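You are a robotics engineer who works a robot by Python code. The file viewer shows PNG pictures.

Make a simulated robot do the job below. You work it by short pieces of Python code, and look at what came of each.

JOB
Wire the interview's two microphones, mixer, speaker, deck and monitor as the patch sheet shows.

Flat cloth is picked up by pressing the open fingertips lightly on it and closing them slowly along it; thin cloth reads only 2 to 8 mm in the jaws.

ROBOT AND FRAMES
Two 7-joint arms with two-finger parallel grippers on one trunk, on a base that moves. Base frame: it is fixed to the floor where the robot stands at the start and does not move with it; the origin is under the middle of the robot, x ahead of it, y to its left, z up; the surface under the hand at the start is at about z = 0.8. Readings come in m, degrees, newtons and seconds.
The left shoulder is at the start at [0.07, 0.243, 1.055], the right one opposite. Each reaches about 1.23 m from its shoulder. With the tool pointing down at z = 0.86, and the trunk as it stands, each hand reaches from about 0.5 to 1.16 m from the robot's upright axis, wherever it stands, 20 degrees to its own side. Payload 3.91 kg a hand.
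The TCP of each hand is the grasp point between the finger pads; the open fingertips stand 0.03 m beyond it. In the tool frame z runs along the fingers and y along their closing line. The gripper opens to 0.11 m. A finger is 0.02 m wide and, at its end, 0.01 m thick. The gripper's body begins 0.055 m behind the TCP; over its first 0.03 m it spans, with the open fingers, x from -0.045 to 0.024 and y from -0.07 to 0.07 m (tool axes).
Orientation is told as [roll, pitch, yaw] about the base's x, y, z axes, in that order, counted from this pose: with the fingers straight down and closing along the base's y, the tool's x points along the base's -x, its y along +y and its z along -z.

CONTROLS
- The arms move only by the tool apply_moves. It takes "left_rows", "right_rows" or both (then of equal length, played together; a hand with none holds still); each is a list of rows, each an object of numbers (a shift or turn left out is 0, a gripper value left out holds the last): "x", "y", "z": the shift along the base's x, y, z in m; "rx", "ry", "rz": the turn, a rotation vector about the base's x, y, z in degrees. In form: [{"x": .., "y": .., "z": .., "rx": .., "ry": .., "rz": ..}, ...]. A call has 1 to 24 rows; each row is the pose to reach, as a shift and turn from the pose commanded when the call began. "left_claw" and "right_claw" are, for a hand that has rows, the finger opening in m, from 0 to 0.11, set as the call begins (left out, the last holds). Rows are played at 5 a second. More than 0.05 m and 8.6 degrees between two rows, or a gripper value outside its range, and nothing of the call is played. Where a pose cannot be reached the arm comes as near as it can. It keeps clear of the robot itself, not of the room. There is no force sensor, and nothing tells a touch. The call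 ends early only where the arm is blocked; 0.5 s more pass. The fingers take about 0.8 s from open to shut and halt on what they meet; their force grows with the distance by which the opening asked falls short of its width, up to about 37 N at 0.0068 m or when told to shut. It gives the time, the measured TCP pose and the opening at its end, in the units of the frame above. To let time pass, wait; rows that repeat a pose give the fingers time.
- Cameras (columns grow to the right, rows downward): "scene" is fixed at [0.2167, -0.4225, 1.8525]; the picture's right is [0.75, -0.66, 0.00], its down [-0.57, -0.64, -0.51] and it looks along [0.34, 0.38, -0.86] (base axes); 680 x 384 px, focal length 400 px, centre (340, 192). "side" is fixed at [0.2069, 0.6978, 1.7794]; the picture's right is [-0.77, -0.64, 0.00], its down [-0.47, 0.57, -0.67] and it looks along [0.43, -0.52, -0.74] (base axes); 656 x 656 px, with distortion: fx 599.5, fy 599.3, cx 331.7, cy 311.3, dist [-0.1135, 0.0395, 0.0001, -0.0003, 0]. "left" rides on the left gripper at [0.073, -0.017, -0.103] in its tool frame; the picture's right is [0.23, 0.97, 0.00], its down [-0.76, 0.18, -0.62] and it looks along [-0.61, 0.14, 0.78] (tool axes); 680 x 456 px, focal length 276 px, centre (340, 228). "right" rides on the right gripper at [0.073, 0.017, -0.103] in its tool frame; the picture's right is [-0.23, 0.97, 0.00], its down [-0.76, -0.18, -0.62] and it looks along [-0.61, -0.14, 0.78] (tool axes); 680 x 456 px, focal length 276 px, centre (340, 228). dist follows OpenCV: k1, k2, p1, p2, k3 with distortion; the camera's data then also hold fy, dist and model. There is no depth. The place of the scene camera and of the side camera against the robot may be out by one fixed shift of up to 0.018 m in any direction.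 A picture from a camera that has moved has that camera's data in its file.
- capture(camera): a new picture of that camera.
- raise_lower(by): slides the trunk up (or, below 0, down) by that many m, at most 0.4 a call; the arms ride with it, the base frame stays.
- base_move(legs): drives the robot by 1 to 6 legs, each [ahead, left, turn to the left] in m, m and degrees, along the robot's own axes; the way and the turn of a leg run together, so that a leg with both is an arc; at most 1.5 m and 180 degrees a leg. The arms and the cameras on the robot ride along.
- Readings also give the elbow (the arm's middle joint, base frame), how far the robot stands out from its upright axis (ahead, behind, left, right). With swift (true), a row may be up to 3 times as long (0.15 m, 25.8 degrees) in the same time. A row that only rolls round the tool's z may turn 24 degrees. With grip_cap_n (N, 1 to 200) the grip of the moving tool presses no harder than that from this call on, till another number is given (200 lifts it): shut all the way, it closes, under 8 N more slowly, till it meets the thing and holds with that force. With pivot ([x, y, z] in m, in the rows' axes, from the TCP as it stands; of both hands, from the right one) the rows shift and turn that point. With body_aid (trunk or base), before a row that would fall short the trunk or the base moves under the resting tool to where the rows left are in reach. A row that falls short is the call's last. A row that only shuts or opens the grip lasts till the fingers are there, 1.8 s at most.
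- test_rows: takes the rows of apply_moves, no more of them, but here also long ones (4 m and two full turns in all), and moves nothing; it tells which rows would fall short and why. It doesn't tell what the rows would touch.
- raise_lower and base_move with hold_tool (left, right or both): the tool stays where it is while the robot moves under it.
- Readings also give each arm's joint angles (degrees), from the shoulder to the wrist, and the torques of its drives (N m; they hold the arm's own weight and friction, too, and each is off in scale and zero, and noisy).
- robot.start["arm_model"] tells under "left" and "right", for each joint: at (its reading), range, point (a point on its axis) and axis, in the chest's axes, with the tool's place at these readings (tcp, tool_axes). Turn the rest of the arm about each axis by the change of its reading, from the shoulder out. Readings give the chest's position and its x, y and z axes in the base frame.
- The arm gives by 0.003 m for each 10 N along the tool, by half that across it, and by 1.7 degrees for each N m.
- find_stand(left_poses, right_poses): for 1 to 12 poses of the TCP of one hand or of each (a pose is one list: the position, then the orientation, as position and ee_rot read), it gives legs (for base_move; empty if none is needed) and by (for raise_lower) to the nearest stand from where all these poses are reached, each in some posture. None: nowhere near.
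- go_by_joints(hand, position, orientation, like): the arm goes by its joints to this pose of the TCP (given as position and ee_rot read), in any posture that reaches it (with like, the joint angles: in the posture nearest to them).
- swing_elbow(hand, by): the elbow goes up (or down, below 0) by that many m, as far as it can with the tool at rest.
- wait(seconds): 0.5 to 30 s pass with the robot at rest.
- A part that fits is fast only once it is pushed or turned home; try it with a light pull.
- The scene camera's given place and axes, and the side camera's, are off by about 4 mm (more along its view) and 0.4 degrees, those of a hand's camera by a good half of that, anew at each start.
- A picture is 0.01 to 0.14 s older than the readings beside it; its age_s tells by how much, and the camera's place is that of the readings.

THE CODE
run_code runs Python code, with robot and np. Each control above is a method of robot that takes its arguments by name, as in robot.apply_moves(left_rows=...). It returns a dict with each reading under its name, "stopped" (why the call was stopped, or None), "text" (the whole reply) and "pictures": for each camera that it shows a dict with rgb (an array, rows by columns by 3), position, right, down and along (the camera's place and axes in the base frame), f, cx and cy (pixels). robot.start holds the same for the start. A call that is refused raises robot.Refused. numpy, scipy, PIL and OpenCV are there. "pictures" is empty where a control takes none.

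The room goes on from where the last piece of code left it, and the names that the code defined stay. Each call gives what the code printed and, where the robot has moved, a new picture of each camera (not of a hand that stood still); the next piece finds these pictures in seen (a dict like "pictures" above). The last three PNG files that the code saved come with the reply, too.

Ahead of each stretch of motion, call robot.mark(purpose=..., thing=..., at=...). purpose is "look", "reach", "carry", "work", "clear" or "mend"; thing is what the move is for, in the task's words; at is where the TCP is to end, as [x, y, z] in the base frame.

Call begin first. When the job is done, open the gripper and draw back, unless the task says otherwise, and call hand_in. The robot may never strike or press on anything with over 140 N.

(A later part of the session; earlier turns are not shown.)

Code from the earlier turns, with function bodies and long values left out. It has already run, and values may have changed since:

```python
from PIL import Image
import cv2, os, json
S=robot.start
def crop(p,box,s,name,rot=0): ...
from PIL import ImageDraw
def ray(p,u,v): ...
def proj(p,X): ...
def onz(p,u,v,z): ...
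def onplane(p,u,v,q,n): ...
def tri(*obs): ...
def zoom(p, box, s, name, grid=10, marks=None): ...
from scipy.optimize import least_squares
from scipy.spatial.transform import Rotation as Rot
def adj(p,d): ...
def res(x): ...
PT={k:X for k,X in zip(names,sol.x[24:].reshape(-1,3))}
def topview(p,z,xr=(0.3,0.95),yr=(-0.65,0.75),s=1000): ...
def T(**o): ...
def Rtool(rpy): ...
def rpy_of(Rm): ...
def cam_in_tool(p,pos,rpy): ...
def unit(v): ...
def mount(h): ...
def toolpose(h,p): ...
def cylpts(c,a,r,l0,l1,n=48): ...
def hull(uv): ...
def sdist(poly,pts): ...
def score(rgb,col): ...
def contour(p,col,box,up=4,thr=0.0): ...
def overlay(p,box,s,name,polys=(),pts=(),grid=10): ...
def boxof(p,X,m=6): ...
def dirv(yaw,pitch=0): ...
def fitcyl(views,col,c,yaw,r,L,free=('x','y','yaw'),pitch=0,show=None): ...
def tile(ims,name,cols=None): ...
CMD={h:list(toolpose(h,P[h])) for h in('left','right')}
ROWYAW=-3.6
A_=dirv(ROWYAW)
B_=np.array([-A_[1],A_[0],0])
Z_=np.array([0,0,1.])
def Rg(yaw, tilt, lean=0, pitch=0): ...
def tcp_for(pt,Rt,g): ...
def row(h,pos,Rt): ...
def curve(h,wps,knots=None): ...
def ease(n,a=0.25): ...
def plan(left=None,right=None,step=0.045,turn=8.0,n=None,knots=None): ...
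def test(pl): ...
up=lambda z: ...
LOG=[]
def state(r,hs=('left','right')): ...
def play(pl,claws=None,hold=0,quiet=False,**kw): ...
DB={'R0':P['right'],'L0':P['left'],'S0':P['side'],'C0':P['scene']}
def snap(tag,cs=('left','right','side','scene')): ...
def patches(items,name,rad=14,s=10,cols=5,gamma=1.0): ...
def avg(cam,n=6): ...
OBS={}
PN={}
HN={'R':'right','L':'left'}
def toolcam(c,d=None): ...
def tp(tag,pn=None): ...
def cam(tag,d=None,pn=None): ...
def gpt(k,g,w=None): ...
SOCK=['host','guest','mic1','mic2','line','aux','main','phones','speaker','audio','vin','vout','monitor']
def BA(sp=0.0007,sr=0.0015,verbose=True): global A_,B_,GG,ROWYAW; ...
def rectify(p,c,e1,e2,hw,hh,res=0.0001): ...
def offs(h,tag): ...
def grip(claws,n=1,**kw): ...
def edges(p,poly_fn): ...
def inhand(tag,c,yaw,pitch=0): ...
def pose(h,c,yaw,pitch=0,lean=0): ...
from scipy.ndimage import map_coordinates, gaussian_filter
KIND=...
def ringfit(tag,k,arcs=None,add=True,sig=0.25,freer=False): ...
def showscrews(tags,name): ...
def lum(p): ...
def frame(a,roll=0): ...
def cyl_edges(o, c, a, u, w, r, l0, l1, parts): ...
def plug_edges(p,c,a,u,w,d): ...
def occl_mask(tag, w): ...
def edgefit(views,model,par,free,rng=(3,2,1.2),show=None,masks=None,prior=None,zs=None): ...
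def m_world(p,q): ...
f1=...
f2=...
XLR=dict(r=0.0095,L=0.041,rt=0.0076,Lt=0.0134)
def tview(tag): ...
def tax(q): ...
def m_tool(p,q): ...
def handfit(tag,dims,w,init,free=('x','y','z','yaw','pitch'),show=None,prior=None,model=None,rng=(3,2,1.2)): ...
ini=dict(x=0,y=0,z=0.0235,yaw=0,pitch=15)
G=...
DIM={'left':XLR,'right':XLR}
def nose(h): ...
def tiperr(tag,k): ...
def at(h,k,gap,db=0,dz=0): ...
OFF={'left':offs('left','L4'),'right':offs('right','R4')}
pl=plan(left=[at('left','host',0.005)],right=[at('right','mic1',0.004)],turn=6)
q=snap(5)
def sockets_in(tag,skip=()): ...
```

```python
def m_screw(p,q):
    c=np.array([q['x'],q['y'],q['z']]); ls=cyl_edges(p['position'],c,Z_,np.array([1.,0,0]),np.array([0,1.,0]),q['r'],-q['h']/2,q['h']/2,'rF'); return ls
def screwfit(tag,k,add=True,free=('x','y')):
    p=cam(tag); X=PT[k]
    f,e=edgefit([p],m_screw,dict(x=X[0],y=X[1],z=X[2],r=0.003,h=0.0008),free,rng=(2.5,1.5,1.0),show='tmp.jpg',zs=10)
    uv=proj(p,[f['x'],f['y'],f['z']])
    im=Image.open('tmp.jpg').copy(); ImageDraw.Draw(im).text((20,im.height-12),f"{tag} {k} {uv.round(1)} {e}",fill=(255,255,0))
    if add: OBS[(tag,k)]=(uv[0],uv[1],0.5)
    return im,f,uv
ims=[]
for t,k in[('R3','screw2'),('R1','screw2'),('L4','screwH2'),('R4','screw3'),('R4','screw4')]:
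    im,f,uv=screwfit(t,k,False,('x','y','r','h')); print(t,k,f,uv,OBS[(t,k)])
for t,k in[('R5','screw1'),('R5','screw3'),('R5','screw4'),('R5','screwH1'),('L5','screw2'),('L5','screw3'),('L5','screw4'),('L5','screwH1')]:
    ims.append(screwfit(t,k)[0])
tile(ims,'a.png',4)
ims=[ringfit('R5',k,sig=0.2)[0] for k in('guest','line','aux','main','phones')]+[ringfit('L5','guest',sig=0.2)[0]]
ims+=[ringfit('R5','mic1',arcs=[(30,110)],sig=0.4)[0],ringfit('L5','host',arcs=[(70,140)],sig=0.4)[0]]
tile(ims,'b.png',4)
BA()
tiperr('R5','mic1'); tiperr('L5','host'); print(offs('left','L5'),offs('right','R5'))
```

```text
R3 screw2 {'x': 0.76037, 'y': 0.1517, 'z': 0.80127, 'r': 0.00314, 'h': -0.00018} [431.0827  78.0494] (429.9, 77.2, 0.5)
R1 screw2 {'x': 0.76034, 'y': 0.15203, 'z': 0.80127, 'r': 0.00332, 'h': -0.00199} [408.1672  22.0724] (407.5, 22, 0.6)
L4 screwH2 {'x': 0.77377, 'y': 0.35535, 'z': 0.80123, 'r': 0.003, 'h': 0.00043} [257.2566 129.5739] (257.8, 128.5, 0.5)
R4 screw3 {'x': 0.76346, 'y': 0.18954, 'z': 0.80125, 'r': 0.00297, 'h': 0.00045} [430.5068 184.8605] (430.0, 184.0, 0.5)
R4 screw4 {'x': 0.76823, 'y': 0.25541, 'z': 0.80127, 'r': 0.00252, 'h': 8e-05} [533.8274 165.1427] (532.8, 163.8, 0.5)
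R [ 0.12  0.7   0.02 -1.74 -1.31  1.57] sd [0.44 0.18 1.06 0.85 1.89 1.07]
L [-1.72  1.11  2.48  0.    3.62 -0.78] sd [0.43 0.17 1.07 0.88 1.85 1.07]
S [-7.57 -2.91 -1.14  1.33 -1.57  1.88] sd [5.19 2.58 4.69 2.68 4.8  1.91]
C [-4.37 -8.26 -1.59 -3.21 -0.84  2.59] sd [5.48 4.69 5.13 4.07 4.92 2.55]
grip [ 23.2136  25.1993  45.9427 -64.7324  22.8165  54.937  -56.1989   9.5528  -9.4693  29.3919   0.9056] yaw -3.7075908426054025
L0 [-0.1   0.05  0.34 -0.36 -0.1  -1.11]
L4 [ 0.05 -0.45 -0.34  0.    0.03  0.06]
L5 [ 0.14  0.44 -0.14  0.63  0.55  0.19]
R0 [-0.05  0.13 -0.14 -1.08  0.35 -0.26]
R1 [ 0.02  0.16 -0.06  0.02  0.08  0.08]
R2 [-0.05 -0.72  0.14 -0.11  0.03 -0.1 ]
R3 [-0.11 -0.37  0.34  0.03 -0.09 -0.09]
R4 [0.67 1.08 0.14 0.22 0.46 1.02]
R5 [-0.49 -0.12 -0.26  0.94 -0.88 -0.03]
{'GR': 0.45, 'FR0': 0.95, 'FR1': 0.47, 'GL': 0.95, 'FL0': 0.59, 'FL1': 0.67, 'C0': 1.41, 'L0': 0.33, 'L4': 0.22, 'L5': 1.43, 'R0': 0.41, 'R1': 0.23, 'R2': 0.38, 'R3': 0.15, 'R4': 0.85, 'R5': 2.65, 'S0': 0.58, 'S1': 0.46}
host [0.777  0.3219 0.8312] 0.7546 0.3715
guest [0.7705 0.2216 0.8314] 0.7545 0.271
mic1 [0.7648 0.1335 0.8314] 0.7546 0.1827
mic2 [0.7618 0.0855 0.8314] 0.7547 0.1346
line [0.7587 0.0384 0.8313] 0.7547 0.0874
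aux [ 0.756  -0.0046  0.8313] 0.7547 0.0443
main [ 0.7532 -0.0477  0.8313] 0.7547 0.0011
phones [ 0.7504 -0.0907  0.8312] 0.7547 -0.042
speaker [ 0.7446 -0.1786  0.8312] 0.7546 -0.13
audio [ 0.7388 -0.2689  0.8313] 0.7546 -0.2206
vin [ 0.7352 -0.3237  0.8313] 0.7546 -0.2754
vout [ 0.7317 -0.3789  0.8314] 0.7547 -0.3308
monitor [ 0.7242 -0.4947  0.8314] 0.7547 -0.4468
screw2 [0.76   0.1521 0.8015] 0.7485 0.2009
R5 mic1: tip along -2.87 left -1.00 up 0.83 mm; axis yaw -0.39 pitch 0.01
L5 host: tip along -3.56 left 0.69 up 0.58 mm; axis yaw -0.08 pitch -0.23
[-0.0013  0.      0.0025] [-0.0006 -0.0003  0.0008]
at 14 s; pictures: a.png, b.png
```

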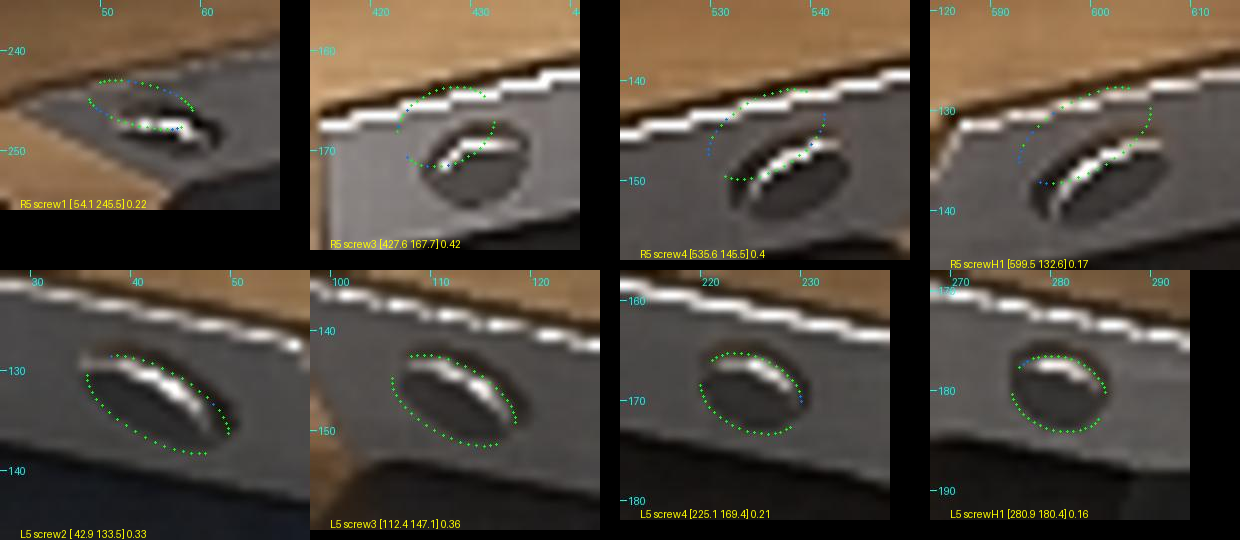

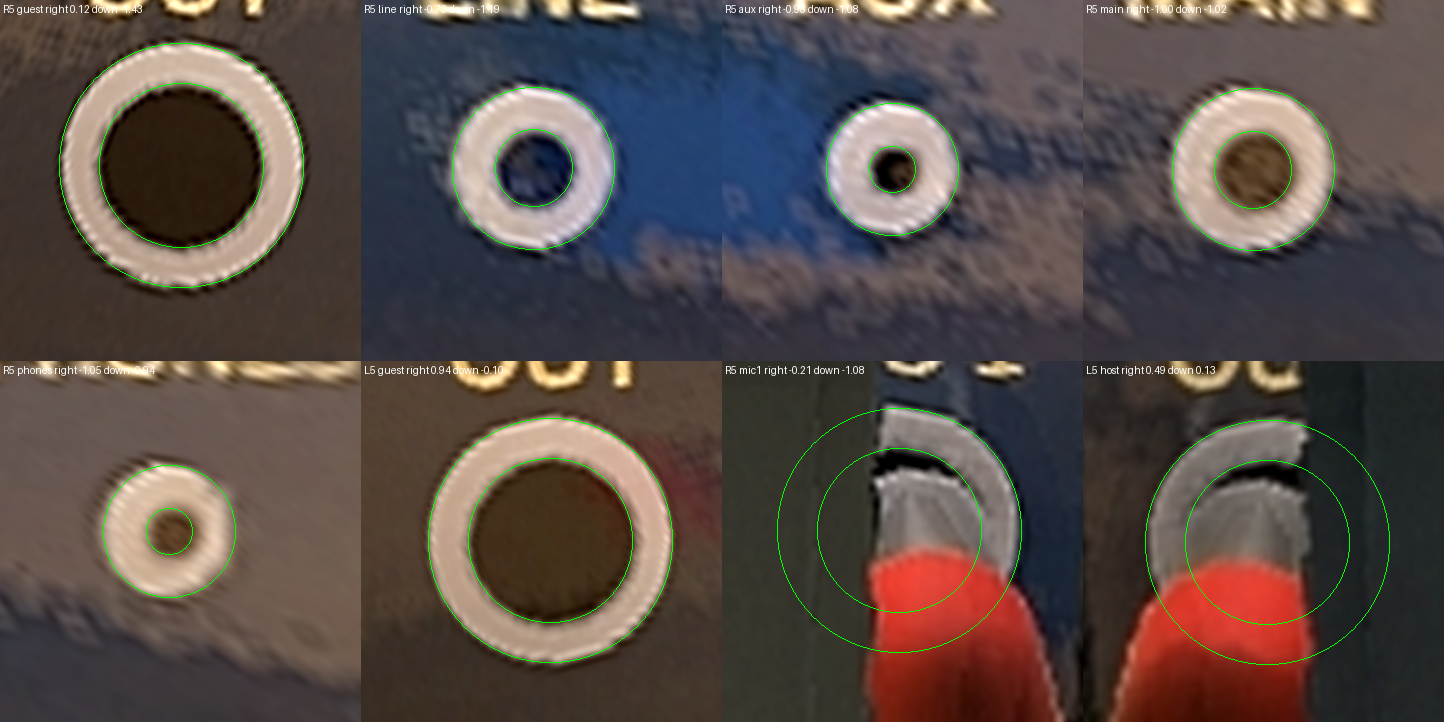

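```python
for k,v in {('R5','screw1'):(56.8,247.7),('R5','screw3'):(430.5,171.4),('R5','screw4'):(537.9,149.5),('R5','screwH1'):(600.8,136.5),('L5','screw2'):(42.9,132.5),('L5','screw3'):(113.5,146.2),('L5','screw4'):(225.5,168.5),('L5','screwH1'):(281,179.6)}.items(): OBS[k]=(*v,0.4)
BA()
tiperr('R4','mic1');tiperr('R5','mic1'); tiperr('L5','host'); print(offs('left','L5'),offs('right','R5'))
for t,w in[('R2',0.04),('R4',0.0177),('R5',0.0177),('L2',0.04),('L4',0.0174)]:
    g,e2=handfit(t,XLR,w,ini,('x','y','z','yaw')); print(t,[g[k] for k in('x','y','z','yaw')],e2)
```

```text
R [ 0.08  0.7   0.04 -1.6  -0.85  1.34] sd [0.44 0.18 1.07 0.84 1.88 1.06]
L [-1.73  1.1   2.53 -0.    3.39 -0.87] sd [0.43 0.17 1.07 0.87 1.84 1.06]
S [-8.5  -3.08 -1.73  1.54 -2.67  1.83] sd [5.28 2.58 4.72 2.68 4.89 1.92]
C [-4.34 -8.2  -2.16 -2.88 -0.97  2.46] sd [5.48 4.67 5.12 4.06 4.93 2.55]
grip [ 23.1697  25.2082  45.959  -64.6743  22.7818  54.95   -56.144    9.5405  -9.4871  29.4334   0.9038] yaw -3.7204002979245434
L0 [-0.17  0.09  0.39 -0.2  -0.23 -1.43]
L4 [ 0.24 -0.48 -0.32  0.04 -0.04  0.17]
L5 [ 0.4   0.34 -0.12  0.21  0.11  0.42]
R0 [ 0.01  0.16 -0.12 -0.48  0.14 -0.43]
R1 [-0.03  0.17 -0.08  0.03  0.09  0.09]
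R2 [-0.09 -0.72  0.11 -0.11  0.02 -0.1 ]
R3 [-0.14 -0.38  0.3   0.03 -0.09 -0.1 ]
R4 [0.55 1.13 0.28 0.52 0.14 0.79]
R5 [-0.73 -0.11 -0.42 -0.64  0.48  0.59]
{'GR': 0.49, 'FR0': 0.9, 'FR1': 0.52, 'GL': 0.95, 'FL0': 0.62, 'FL1': 0.64, 'C0': 1.47, 'L0': 0.39, 'L4': 0.31, 'L5': 0.43, 'R0': 0.39, 'R1': 0.21, 'R2': 0.39, 'R3': 0.15, 'R4': 0.37, 'R5': 0.23, 'S0': 0.6, 'S1': 0.46}
host [0.777  0.3219 0.8314] 0.7545 0.3716
guest [0.7704 0.2216 0.8314] 0.7544 0.2712
mic1 [0.7647 0.1336 0.8313] 0.7545 0.1829
mic2 [0.7617 0.0857 0.8315] 0.7546 0.1349
line [0.7586 0.0385 0.8313] 0.7545 0.0876
aux [ 0.7558 -0.0045  0.8313] 0.7545 0.0445
main [ 0.753  -0.0476  0.8313] 0.7545 0.0014
phones [ 0.7502 -0.0906  0.8313] 0.7545 -0.0417
speaker [ 0.7445 -0.1784  0.8313] 0.7545 -0.1297
audio [ 0.7386 -0.2686  0.8314] 0.7545 -0.2201
vin [ 0.7351 -0.3233  0.8314] 0.7545 -0.275
vout [ 0.7316 -0.3785  0.8315] 0.7546 -0.3302
monitor [ 0.7241 -0.4942  0.8315] 0.7546 -0.4461
screw2 [0.7599 0.1522 0.8017] 0.7484 0.2012
R4 mic1: tip along -13.85 left -0.99 up -0.28 mm; axis yaw -0.26 pitch 0.08
R5 mic1: tip along -3.07 left -1.07 up 0.68 mm; axis yaw -0.34 pitch -0.06
L5 host: tip along -3.30 left 0.62 up 0.41 mm; axis yaw -0.05 pitch -0.20
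[-0.0011 -0.0001  0.0025] [-0.0009 -0.0003  0.0006]
R2 [-0.00048, -0.00023, 0.02433, 0.02922] 0.13
R4 [-0.00033, -0.00038, 0.02482, -0.34578] 0.19
R5 [-0.00014, -0.00025, 0.02443, -0.01178] 0.21
L2 [0.00036, -4e-05, 0.02418, -0.1821] 0.11
L4 [-0.00026, 0.00023, 0.02394, 0.16063] 0.18
at 14 s; pictures: none, as the robot has not moved
```

```python
def shift(h,da=0,db=0,dz=0,dyaw=0,dpitch=0,base=None):
    # shift along the row's axes; turns are about the plug's tip
    t,Rt=base or CMD[h]; g,a=G[h]; tip=t+Rt@(g+a*nose(h)); dR=Rot.from_rotvec(np.radians(dyaw)*Z_-np.radians(dpitch)*B_).as_matrix()
    return tip+dR@(t-tip)+A_*da+B_*db+Z_*dz,dR@Rt
robot.mark(purpose='work',thing='red cable into host out and mixer mic 1',at=shift('left',0.017)[0].tolist())
L_a=shift('left',0.001,-0.0006,-0.0004); R_a=shift('right',0.001,0.001,-0.0006,0.3)
pl={'left':[L_a]+[shift('left',d,base=L_a) for d in(0.001,0.003,0.0055,0.008)],'right':[R_a]+[shift('right',d,base=R_a) for d in(0.001,0.003,0.0055,0.008)]}
r=play(pl); q=snap(6)
def check(tag,ks,arcs=None,name=None):
    ims=[ringfit(tag,k,sig=0.2)[0] for k in ks]+[ringfit(tag,k,arcs=a,sig=0.4)[0] for k,a in (arcs or {}).items()]
    return ims
def posefix(tag,sp=0.0007,sr=0.001):
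    o=[(k,v) for (t,k),v in OBS.items() if t==tag]; X=np.array([PT[k] for k,v in o]); V=np.array([v for k,v in o])
    f=lambda x: np.r_[((proj(cam(tag,None,x),X)-V[:,:2])/V[:,2:]).ravel(),x[:3]/sp,x[3:]/sr]
    s=least_squares(f,np.zeros(6),x_scale=1e-3,loss='soft_l1',f_scale=2); PN[tag]=s.x; print(tag,'pose fix',np.round(s.x*1e3,2),'rms',round(float(np.sqrt(np.mean(s.fun[:-6]**2))),2))
ims=check('R6',['guest','line','aux','main','phones'])+check('L6',['guest']); posefix('R6'); posefix('L6')
tiperr('R6','mic1'); tiperr('L6','host')
g,e2=handfit('R6',dict(XLR,Lt=0.0134),0.0177,ini,('x','y','z','yaw')); print(g)
tile([zoom(q['right'],(290,130,400,290),6,'tmp.jpg'),zoom(q['left'],(280,130,390,290),6,'tmp.jpg')],'a.png')
```

```text
t 15.3 chest [0.009, 0.0038, 1.06] pics []
left: w=0.0174 elbow=[0.3562, 0.7024, 1.0677] j=[92.0, 61.9, -94.1, 115.6, 77.7, -78.3, 51.7] tq=[39.45, -4.67, 20.32, 3.06, -0.69, 0.77, -0.42]
right: w=0.0177 elbow=[0.5963, -0.3539, 1.1374] j=[99.2, 15.3, -101.9, 102.5, -98.8, 79.1, -87.8] tq=[66.51, -2.05, 11.7, -5.41, -1.24, 0.25, 0.4]
left cam-tcp=[0.7399 0.3236 0.8555] err(mm)=[-3.94 -0.44  3.37] rot err=[0.28 0.36 0.2 ]
right cam-tcp=[0.7284 0.1371 0.8551] err(mm)=[-2.71  0.54  0.57] rot err=[-0.13  0.35 -0.23]
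R6 pose fix [-0.04 -0.72 -0.2   0.41 -0.01  0.43] rms 0.32
L6 pose fix [-0.19  0.48 -0.71  0.16  0.05 -0.01] rms 0.12
R6 mic1: tip along 3.94 left 0.13 up -0.35 mm; axis yaw 0.10 pitch -0.34
L6 host: tip along 2.58 left 0.12 up 0.06 mm; axis yaw 0.20 pitch -0.38
{'x': -0.00027, 'y': -0.00034, 'z': 0.02486, 'yaw': 0.05201, 'pitch': 15.0, 'r': 0.0095, 'L': 0.041, 'rt': 0.0076, 'Lt': 0.0134}
at 15 s; pictures: scene, right, left, side, a.png
```

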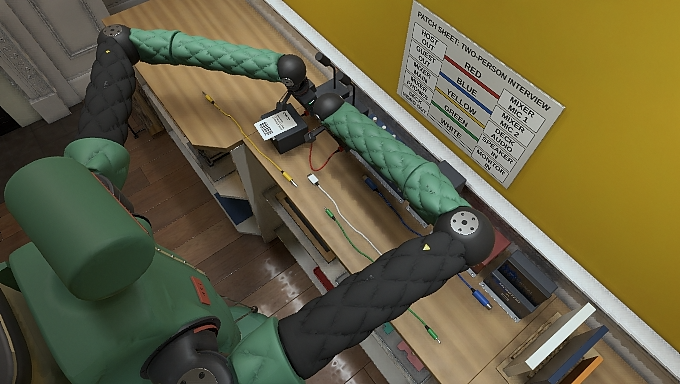

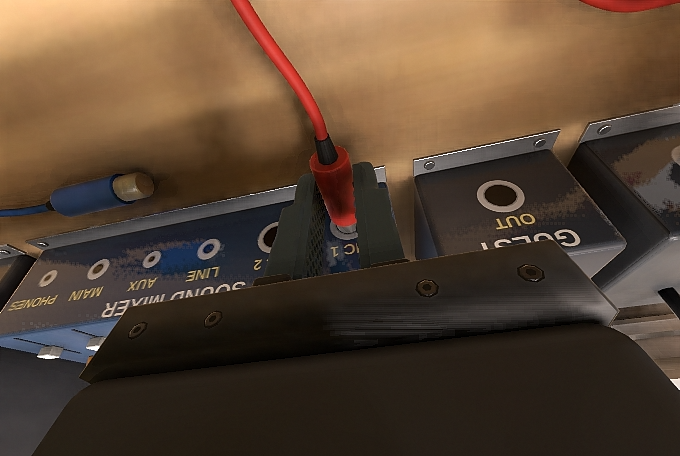

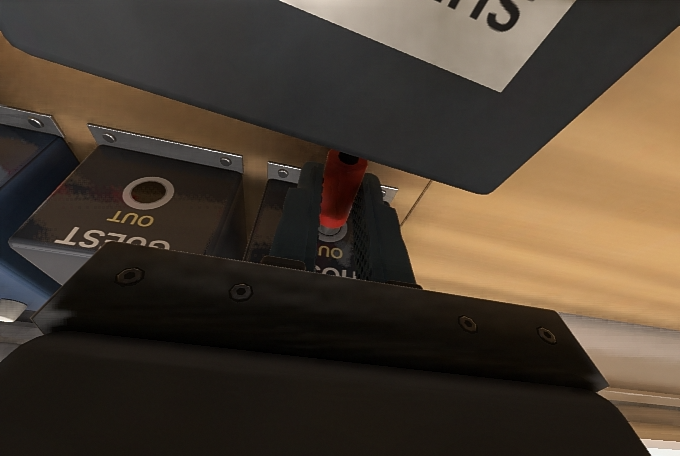

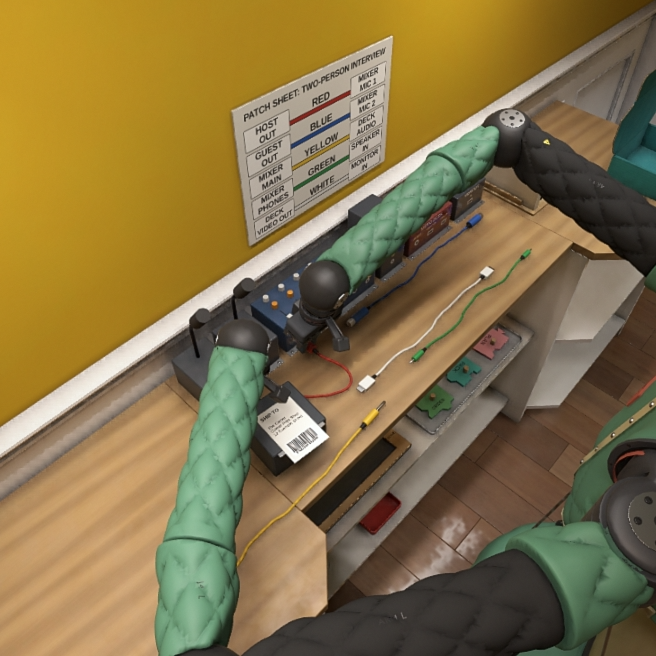

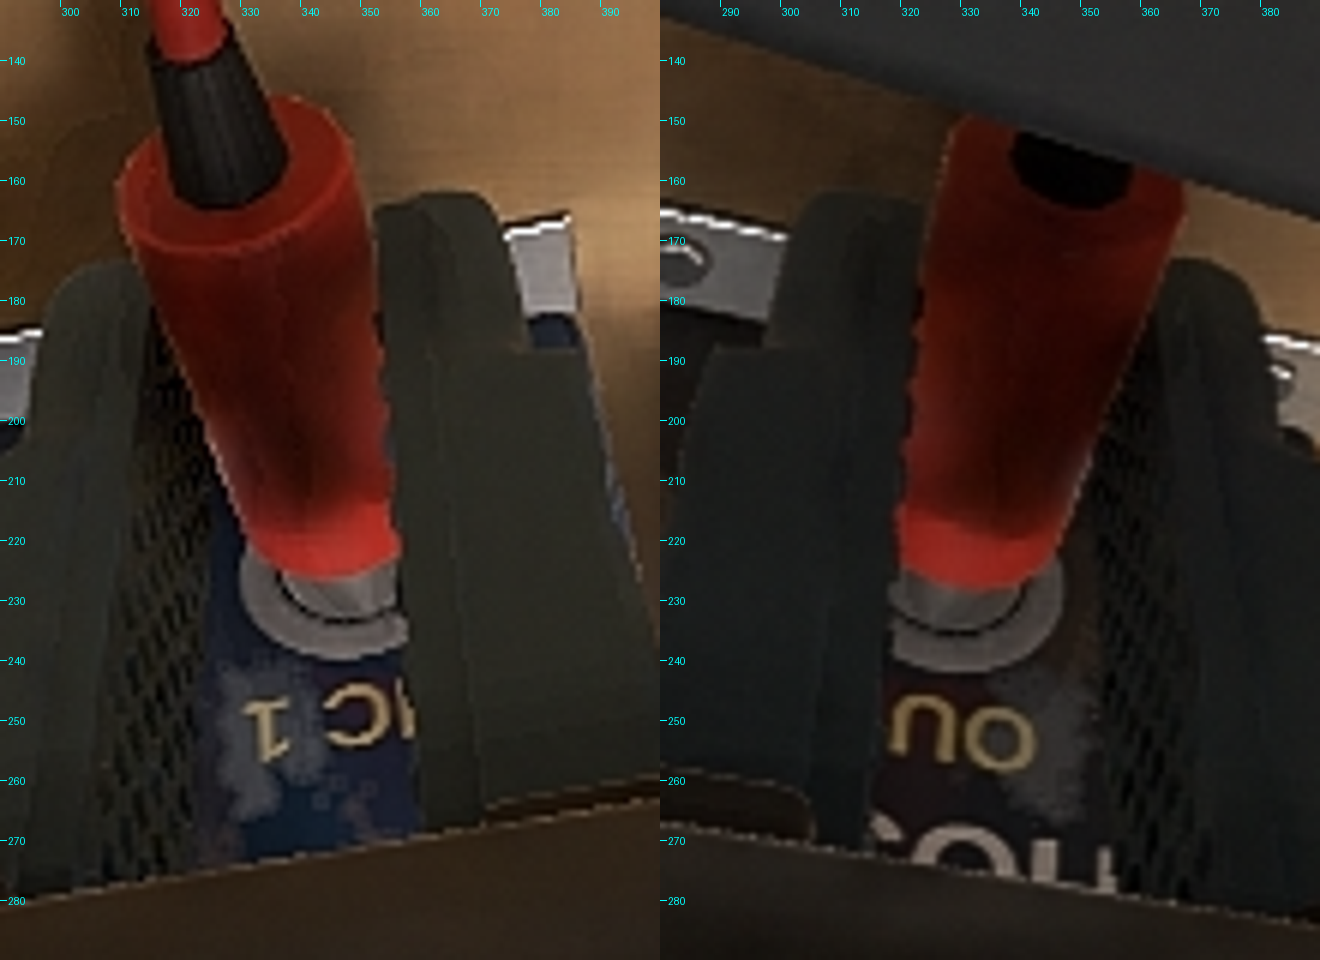

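```python
pl={'left':[shift('left',d) for d in(0.003,0.007,0.0105,0.013)],'right':[shift('right',d) for d in(0.003,0.0065,0.0095,0.012)]}
r=play(pl); q=snap(7)
ims=check('R7',['guest','line','aux','main','phones'])+check('L7',['guest']); posefix('R7'); posefix('L7')
tiperr('R7','mic1'); tiperr('L7','host')
tile([zoom(q['right'],(290,130,400,290),6,'tmp.jpg'),zoom(q['left'],(280,130,390,290),6,'tmp.jpg')],'a.png')
```

```text
t 16.3 chest [0.0077, 0.0038, 1.0603] pics []
left: w=0.0174 elbow=[0.3657, 0.6957, 1.0666] j=[91.7, 60.9, -93.8, 113.8, 78.5, -78.4, 50.4] tq=[40.95, -6.22, 21.57, -2.63, -2.81, 2.88, -0.49]
right: w=0.0177 elbow=[0.5935, -0.3505, 1.1334] j=[98.9, 15.2, -101.8, 100.9, -98.2, 79.0, -89.3] tq=[69.07, 0.8, 12.27, -8.97, -3.27, -0.43, 0.41]
left cam-tcp=[0.7495 0.3231 0.8543] err(mm)=[-7.3  -0.09  2.16] rot err=[ 0.08  0.88 -0.05]
right cam-tcp=[0.7377 0.1367 0.8558] err(mm)=[-5.35  0.98  1.32] rot err=[-0.14  0.74 -0.25]
R7 pose fix [ 0.09 -0.98 -0.72 -0.81  0.08  0.81] rms 0.26
L7 pose fix [ 0.63  0.38  0.32 -0.05 -0.04  0.14] rms 0.1
R7 mic1: tip along 13.26 left 0.10 up -0.40 mm; axis yaw 0.09 pitch -0.73
L7 host: tip along 12.83 left -0.06 up -0.46 mm; axis yaw -0.03 pitch -0.88
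at 16 s; pictures: scene, right, left, side, a.png
```

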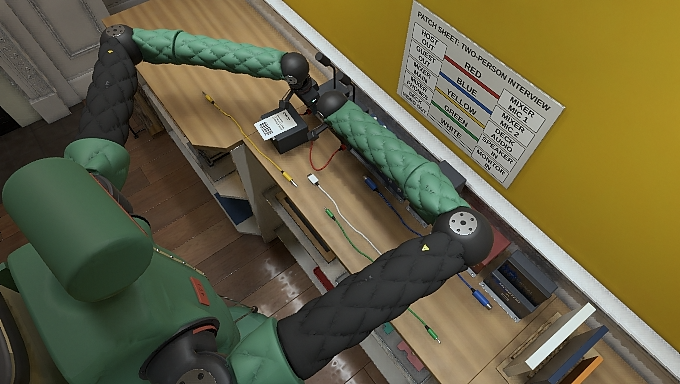

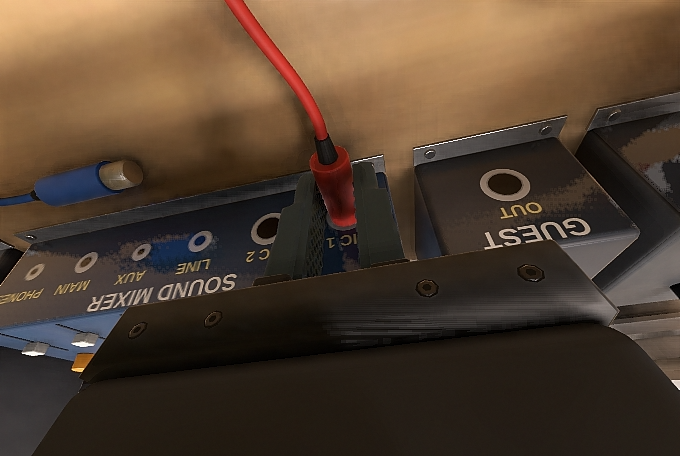

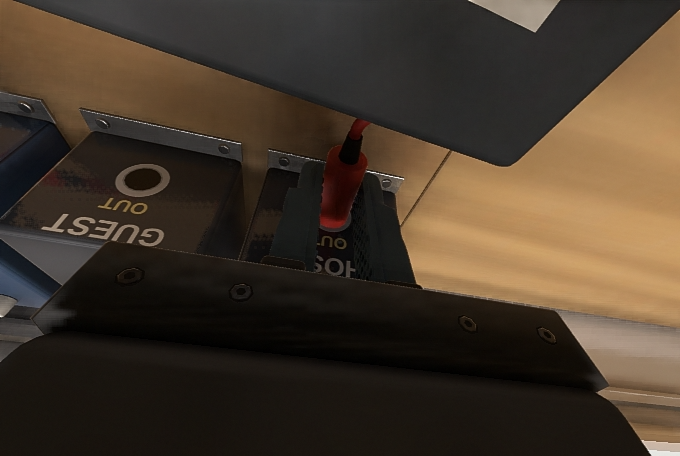

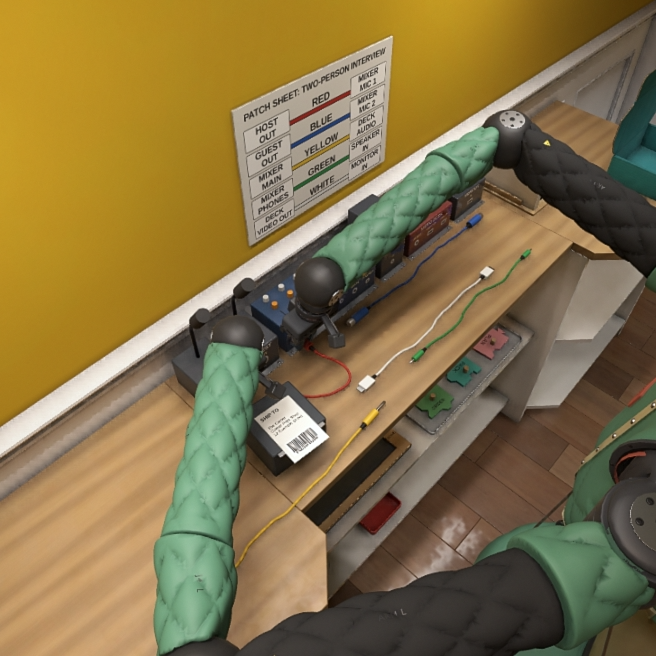

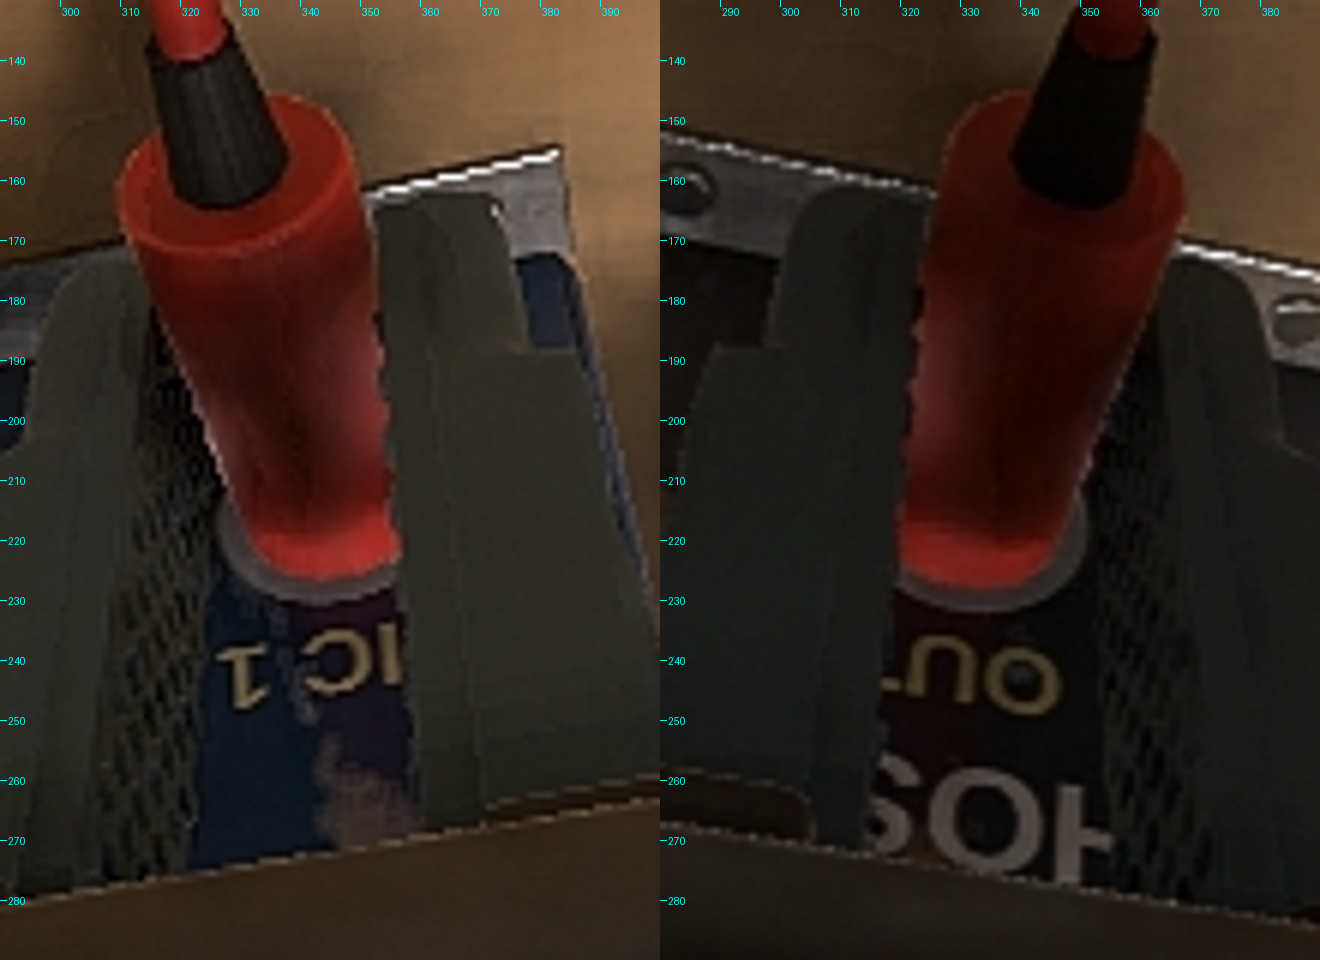

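```python
def jac(h,r):
    M=S['arm_model'][h]; dq=np.radians(np.array(r[h+'_joint angles'])-M['at']); Rm=np.eye(3); tm=np.zeros(3); ax=[];pt=[]
    for i in range(7):
        a=Rm@np.array(M['axis'][i]); p=Rm@np.array(M['point'][i])+tm; ax.append(a); pt.append(p)
        Ri=Rot.from_rotvec(a*dq[i]).as_matrix(); tm=Ri@(tm-p)+p; Rm=Ri@Rm
    tcp=Rm@np.array(M['tcp'])+tm; return np.array(ax),np.array(pt),tcp
def force(h,r,r0):
    ax,pt,tcp=jac(h,r); c=tcp+CMD[h][1]@G[h][0]; J=np.cross(ax,c-pt); d=np.array(r[h+'_joint torques'])-np.array(r0[h+'_joint torques']); w=1/np.array([2,2,2,1.5,0.4,0.4,0.3])
    F=np.linalg.lstsq(J*w[:,None],d*w,rcond=None)[0]; return np.round([F@A_,F@B_,F[2]],1)
r0=LOG[-3]
for rr in LOG[-2:]: print([force(h,rr,r0) for h in('left','right')])
pl={'left':[shift('left',0.002)],'right':[shift('right',0.002)]}
r=play(pl); q=snap(8,('left','right')); print([force(h,r,r0) for h in('left','right')])
ims=check('R8',['guest','line','aux','main','phones'])+check('L8',['guest']); posefix('R8'); posefix('L8')
tiperr('R8','mic1'); tiperr('L8','host')
tile([zoom(q['right'],(290,130,400,290),6,'tmp.jpg'),zoom(q['left'],(280,130,390,290),6,'tmp.jpg')],'a.png')
```

```text
[array([5. , 0.3, 4.2]), array([4.3, 2. , 2.4])]
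[array([20.5, -0.2,  1.1]), array([13.4,  4.8,  3. ])]
t 16.8 chest [0.007, 0.0025, 1.0591] pics []
left: w=0.0174 elbow=[0.3638, 0.6958, 1.0662] j=[91.6, 60.8, -93.8, 113.6, 78.6, -78.4, 50.3] tq=[41.87, -9.53, 23.33, -3.92, -3.21, 3.89, -0.44]
right: w=0.0177 elbow=[0.5965, -0.3456, 1.1346] j=[98.8, 15.1, -101.8, 100.6, -98.2, 79.0, -89.5] tq=[69.42, 0.06, 10.99, -9.69, -4.08, -0.75, 0.35]
left cam-tcp=[0.7496 0.3231 0.8543] err(mm)=[-9.28  0.05  2.17] rot err=[ 0.1   0.93 -0.06]
right cam-tcp=[0.7381 0.1367 0.8558] err(mm)=[-7.01  1.05  1.27] rot err=[-0.16  0.71 -0.27]
[array([25.7, -2.8,  1.1]), array([16.9,  6.6,  1.4])]
R8 pose fix [ 0.17 -0.94 -0.68 -0.88  0.07  0.71] rms 0.27
L8 pose fix [ 0.64  0.36  0.35 -0.05 -0.04  0.14] rms 0.11
R8 mic1: tip along 13.69 left 0.09 up -0.38 mm; axis yaw 0.07 pitch -0.70
L8 host: tip along 12.83 left -0.07 up -0.47 mm; axis yaw -0.04 pitch -0.94
at 17 s; pictures: scene, side, a.png
```

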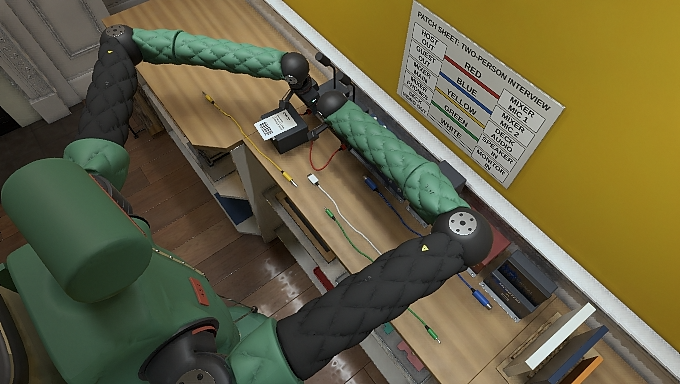

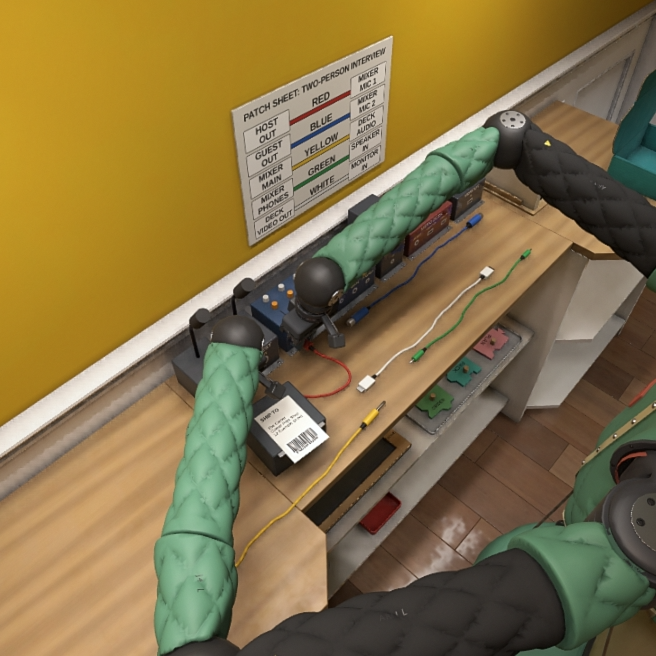

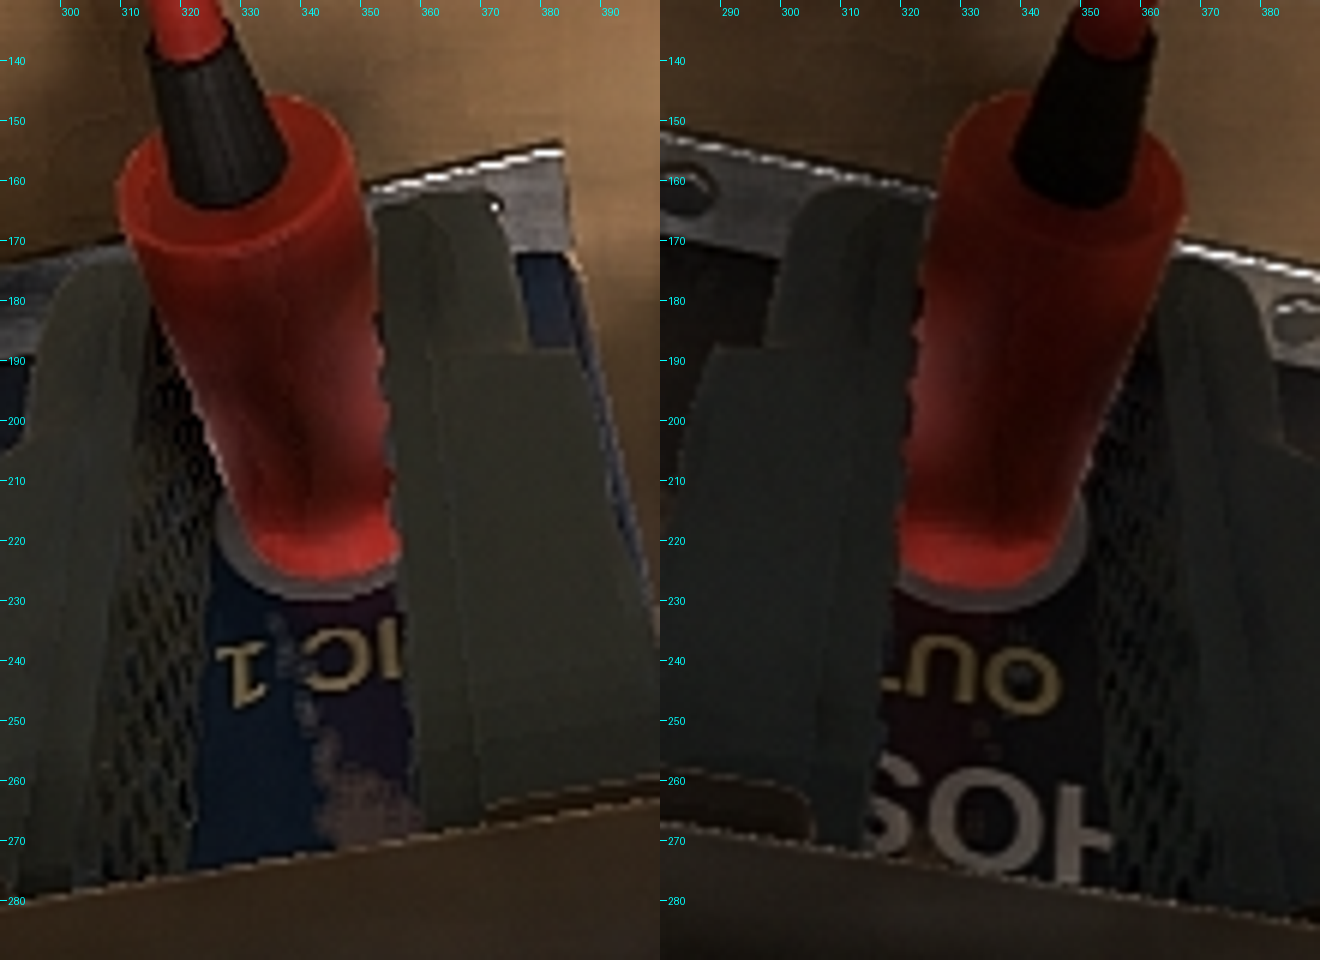

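```python
pl={'left':[shift('left',-0.005),shift('left',-0.0094)],'right':[shift('right',-0.004),shift('right',-0.008)]}
r=play(pl); q=snap(9,('left','right')); print([force(h,r,r0) for h in('left','right')])
ims=check('R9',['guest','line','aux','main','phones'])+check('L9',['guest']); posefix('R9'); posefix('L9')
tiperr('R9','mic1'); tiperr('L9','host')
tile([zoom(q['right'],(290,130,400,290),6,'tmp.jpg'),zoom(q['left'],(280,130,390,290),6,'tmp.jpg')],'a.png')
```

```text
t 17.7 chest [0.0104, 0.0041, 1.0615] pics []
left: w=0.0174 elbow=[0.3603, 0.699, 1.0655] j=[91.6, 61.5, -93.5, 114.7, 77.6, -78.0, 51.0] tq=[35.95, -2.34, 18.42, 3.53, 0.75, -0.19, -0.61]
right: w=0.0177 elbow=[0.5925, -0.349, 1.1388] j=[99.1, 15.3, -101.8, 101.6, -99.0, 78.9, -88.7] tq=[64.06, -1.7, 13.15, -2.23, 0.11, 0.71, 0.71]
left cam-tcp=[0.7487 0.3235 0.8546] err(mm)=[-0.78 -0.15  2.39] rot err=[ 0.06  0.15 -0.02]
right cam-tcp=[0.738  0.1356 0.855 ] err(mm)=[ 0.94 -0.58  0.48] rot err=[-0.03  0.01 -0.09]
[array([-1.8,  1.1,  1.6]), array([-2.2, -0.7,  3.1])]
R9 pose fix [-0.08 -0.06 -0.33 -0.47  0.05  0.33] rms 0.25
L9 pose fix [ 0.56  0.46  0.2  -0.02 -0.03  0.13] rms 0.1
R9 mic1: tip along 13.70 left 0.03 up -0.34 mm; axis yaw 0.24 pitch -0.01
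L9 host: tip along 12.15 left 0.41 up 0.16 mm; axis yaw -0.01 pitch -0.15
at 18 s; pictures: scene, side, a.png
```

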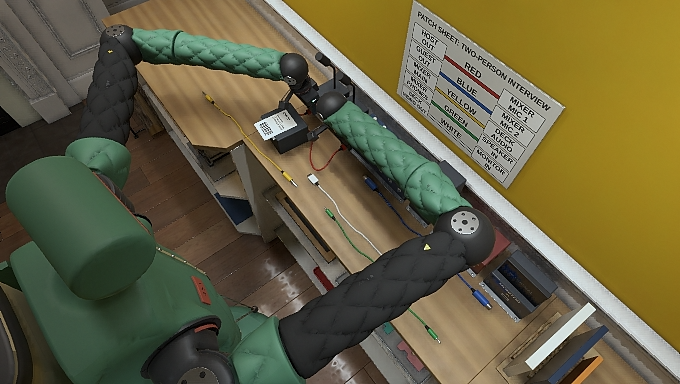

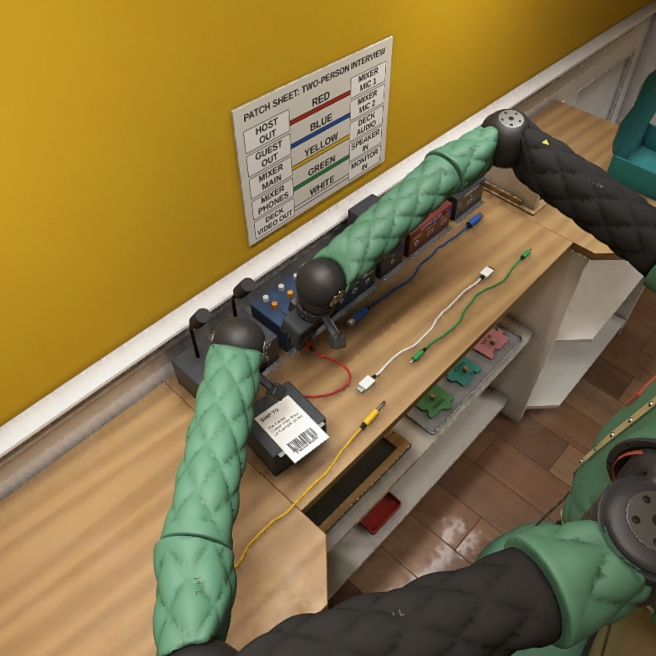

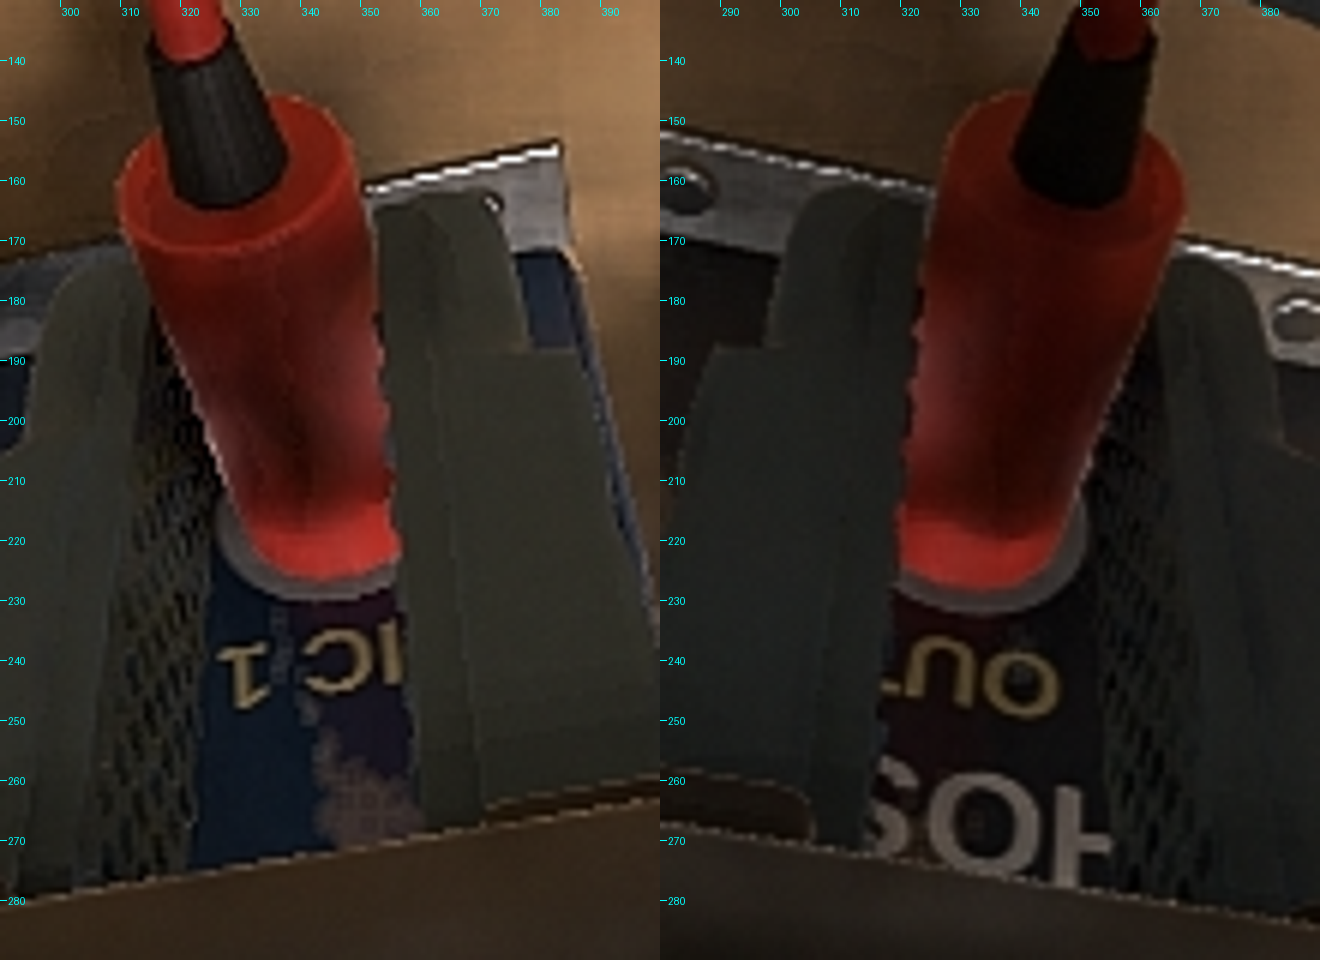

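```python
def TT(*o):
    X,r=tri(*[(cam(t),u,v) for t,u,v in o]); return X,np.array(r).tolist()
print('book near top',TT(('C0',541.5,346),('S0',546.5,167)))
print('book far top',onz(cam('C0'),588.5,302.5,TT(('C0',541.5,346),('S0',546.5,167))[0][2]))
for uv in[(64,221),(140,210)]:
    X=onz(cam('R0'),*uv,0.8735); print('screen foot',X,X@A_)
for uv in[(55.7,211.5),(137,199),(273.3,179),(354.5,200),(611.5,126.3),(369.5,165)]: print('face top',onplane(cam('R0'),*uv,A_*0.755,A_))
fBL=edgefit([cam(t) for t in('R0','R1','R4','R6','R7')],m_world,dict(x=0.7114,y=-0.0122,z=0.8087,yaw=86.4,pitch=0,**XLR),('x','y','z','yaw'),show='a.png'); print(fBL)
fBR=edgefit([cam(t) for t in('R0','S0','C1')],m_world,dict(x=0.6858,y=-0.457,z=0.8087,yaw=-93.7,pitch=0,**XLR),('x','y','yaw'),show='b.png'); print(fBR)
topview(cam('S7'),0.803,(0.45,0.85),(-0.2,0.45),1600).save('c.png')
```

```text
book near top (array([ 0.6079, -0.5994,  0.9544]), [[-8.2, 8.1], [-7.0, -6.9]])
book far top [ 0.7925 -0.6176  0.9544]
screen foot [ 0.7365 -0.5553  0.8735] 0.770952670985714
screen foot [ 0.7447 -0.4369  0.8735] 0.7714849078182859
face top [ 0.7205 -0.5544  0.8723]
face top [ 0.7286 -0.43    0.8723]
face top [ 0.7411 -0.2384  0.875 ]
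face top [ 0.7476 -0.1376  0.9499]
face top [0.7669 0.1582 0.873 ]
face top [ 0.749  -0.1161  0.877 ]
({'x': 0.71138, 'y': -0.01241, 'z': 0.8087, 'yaw': 86.47028, 'pitch': 0.0, 'r': 0.0095, 'L': 0.041, 'rt': 0.0076, 'Lt': 0.0134}, 0.2)
({'x': 0.68524, 'y': -0.45511, 'z': 0.8087, 'yaw': -93.27301, 'pitch': 0.0, 'r': 0.0095, 'L': 0.041, 'rt': 0.0076, 'Lt': 0.0134}, 0.11)
at 18 s; pictures: b.png, c.png
```

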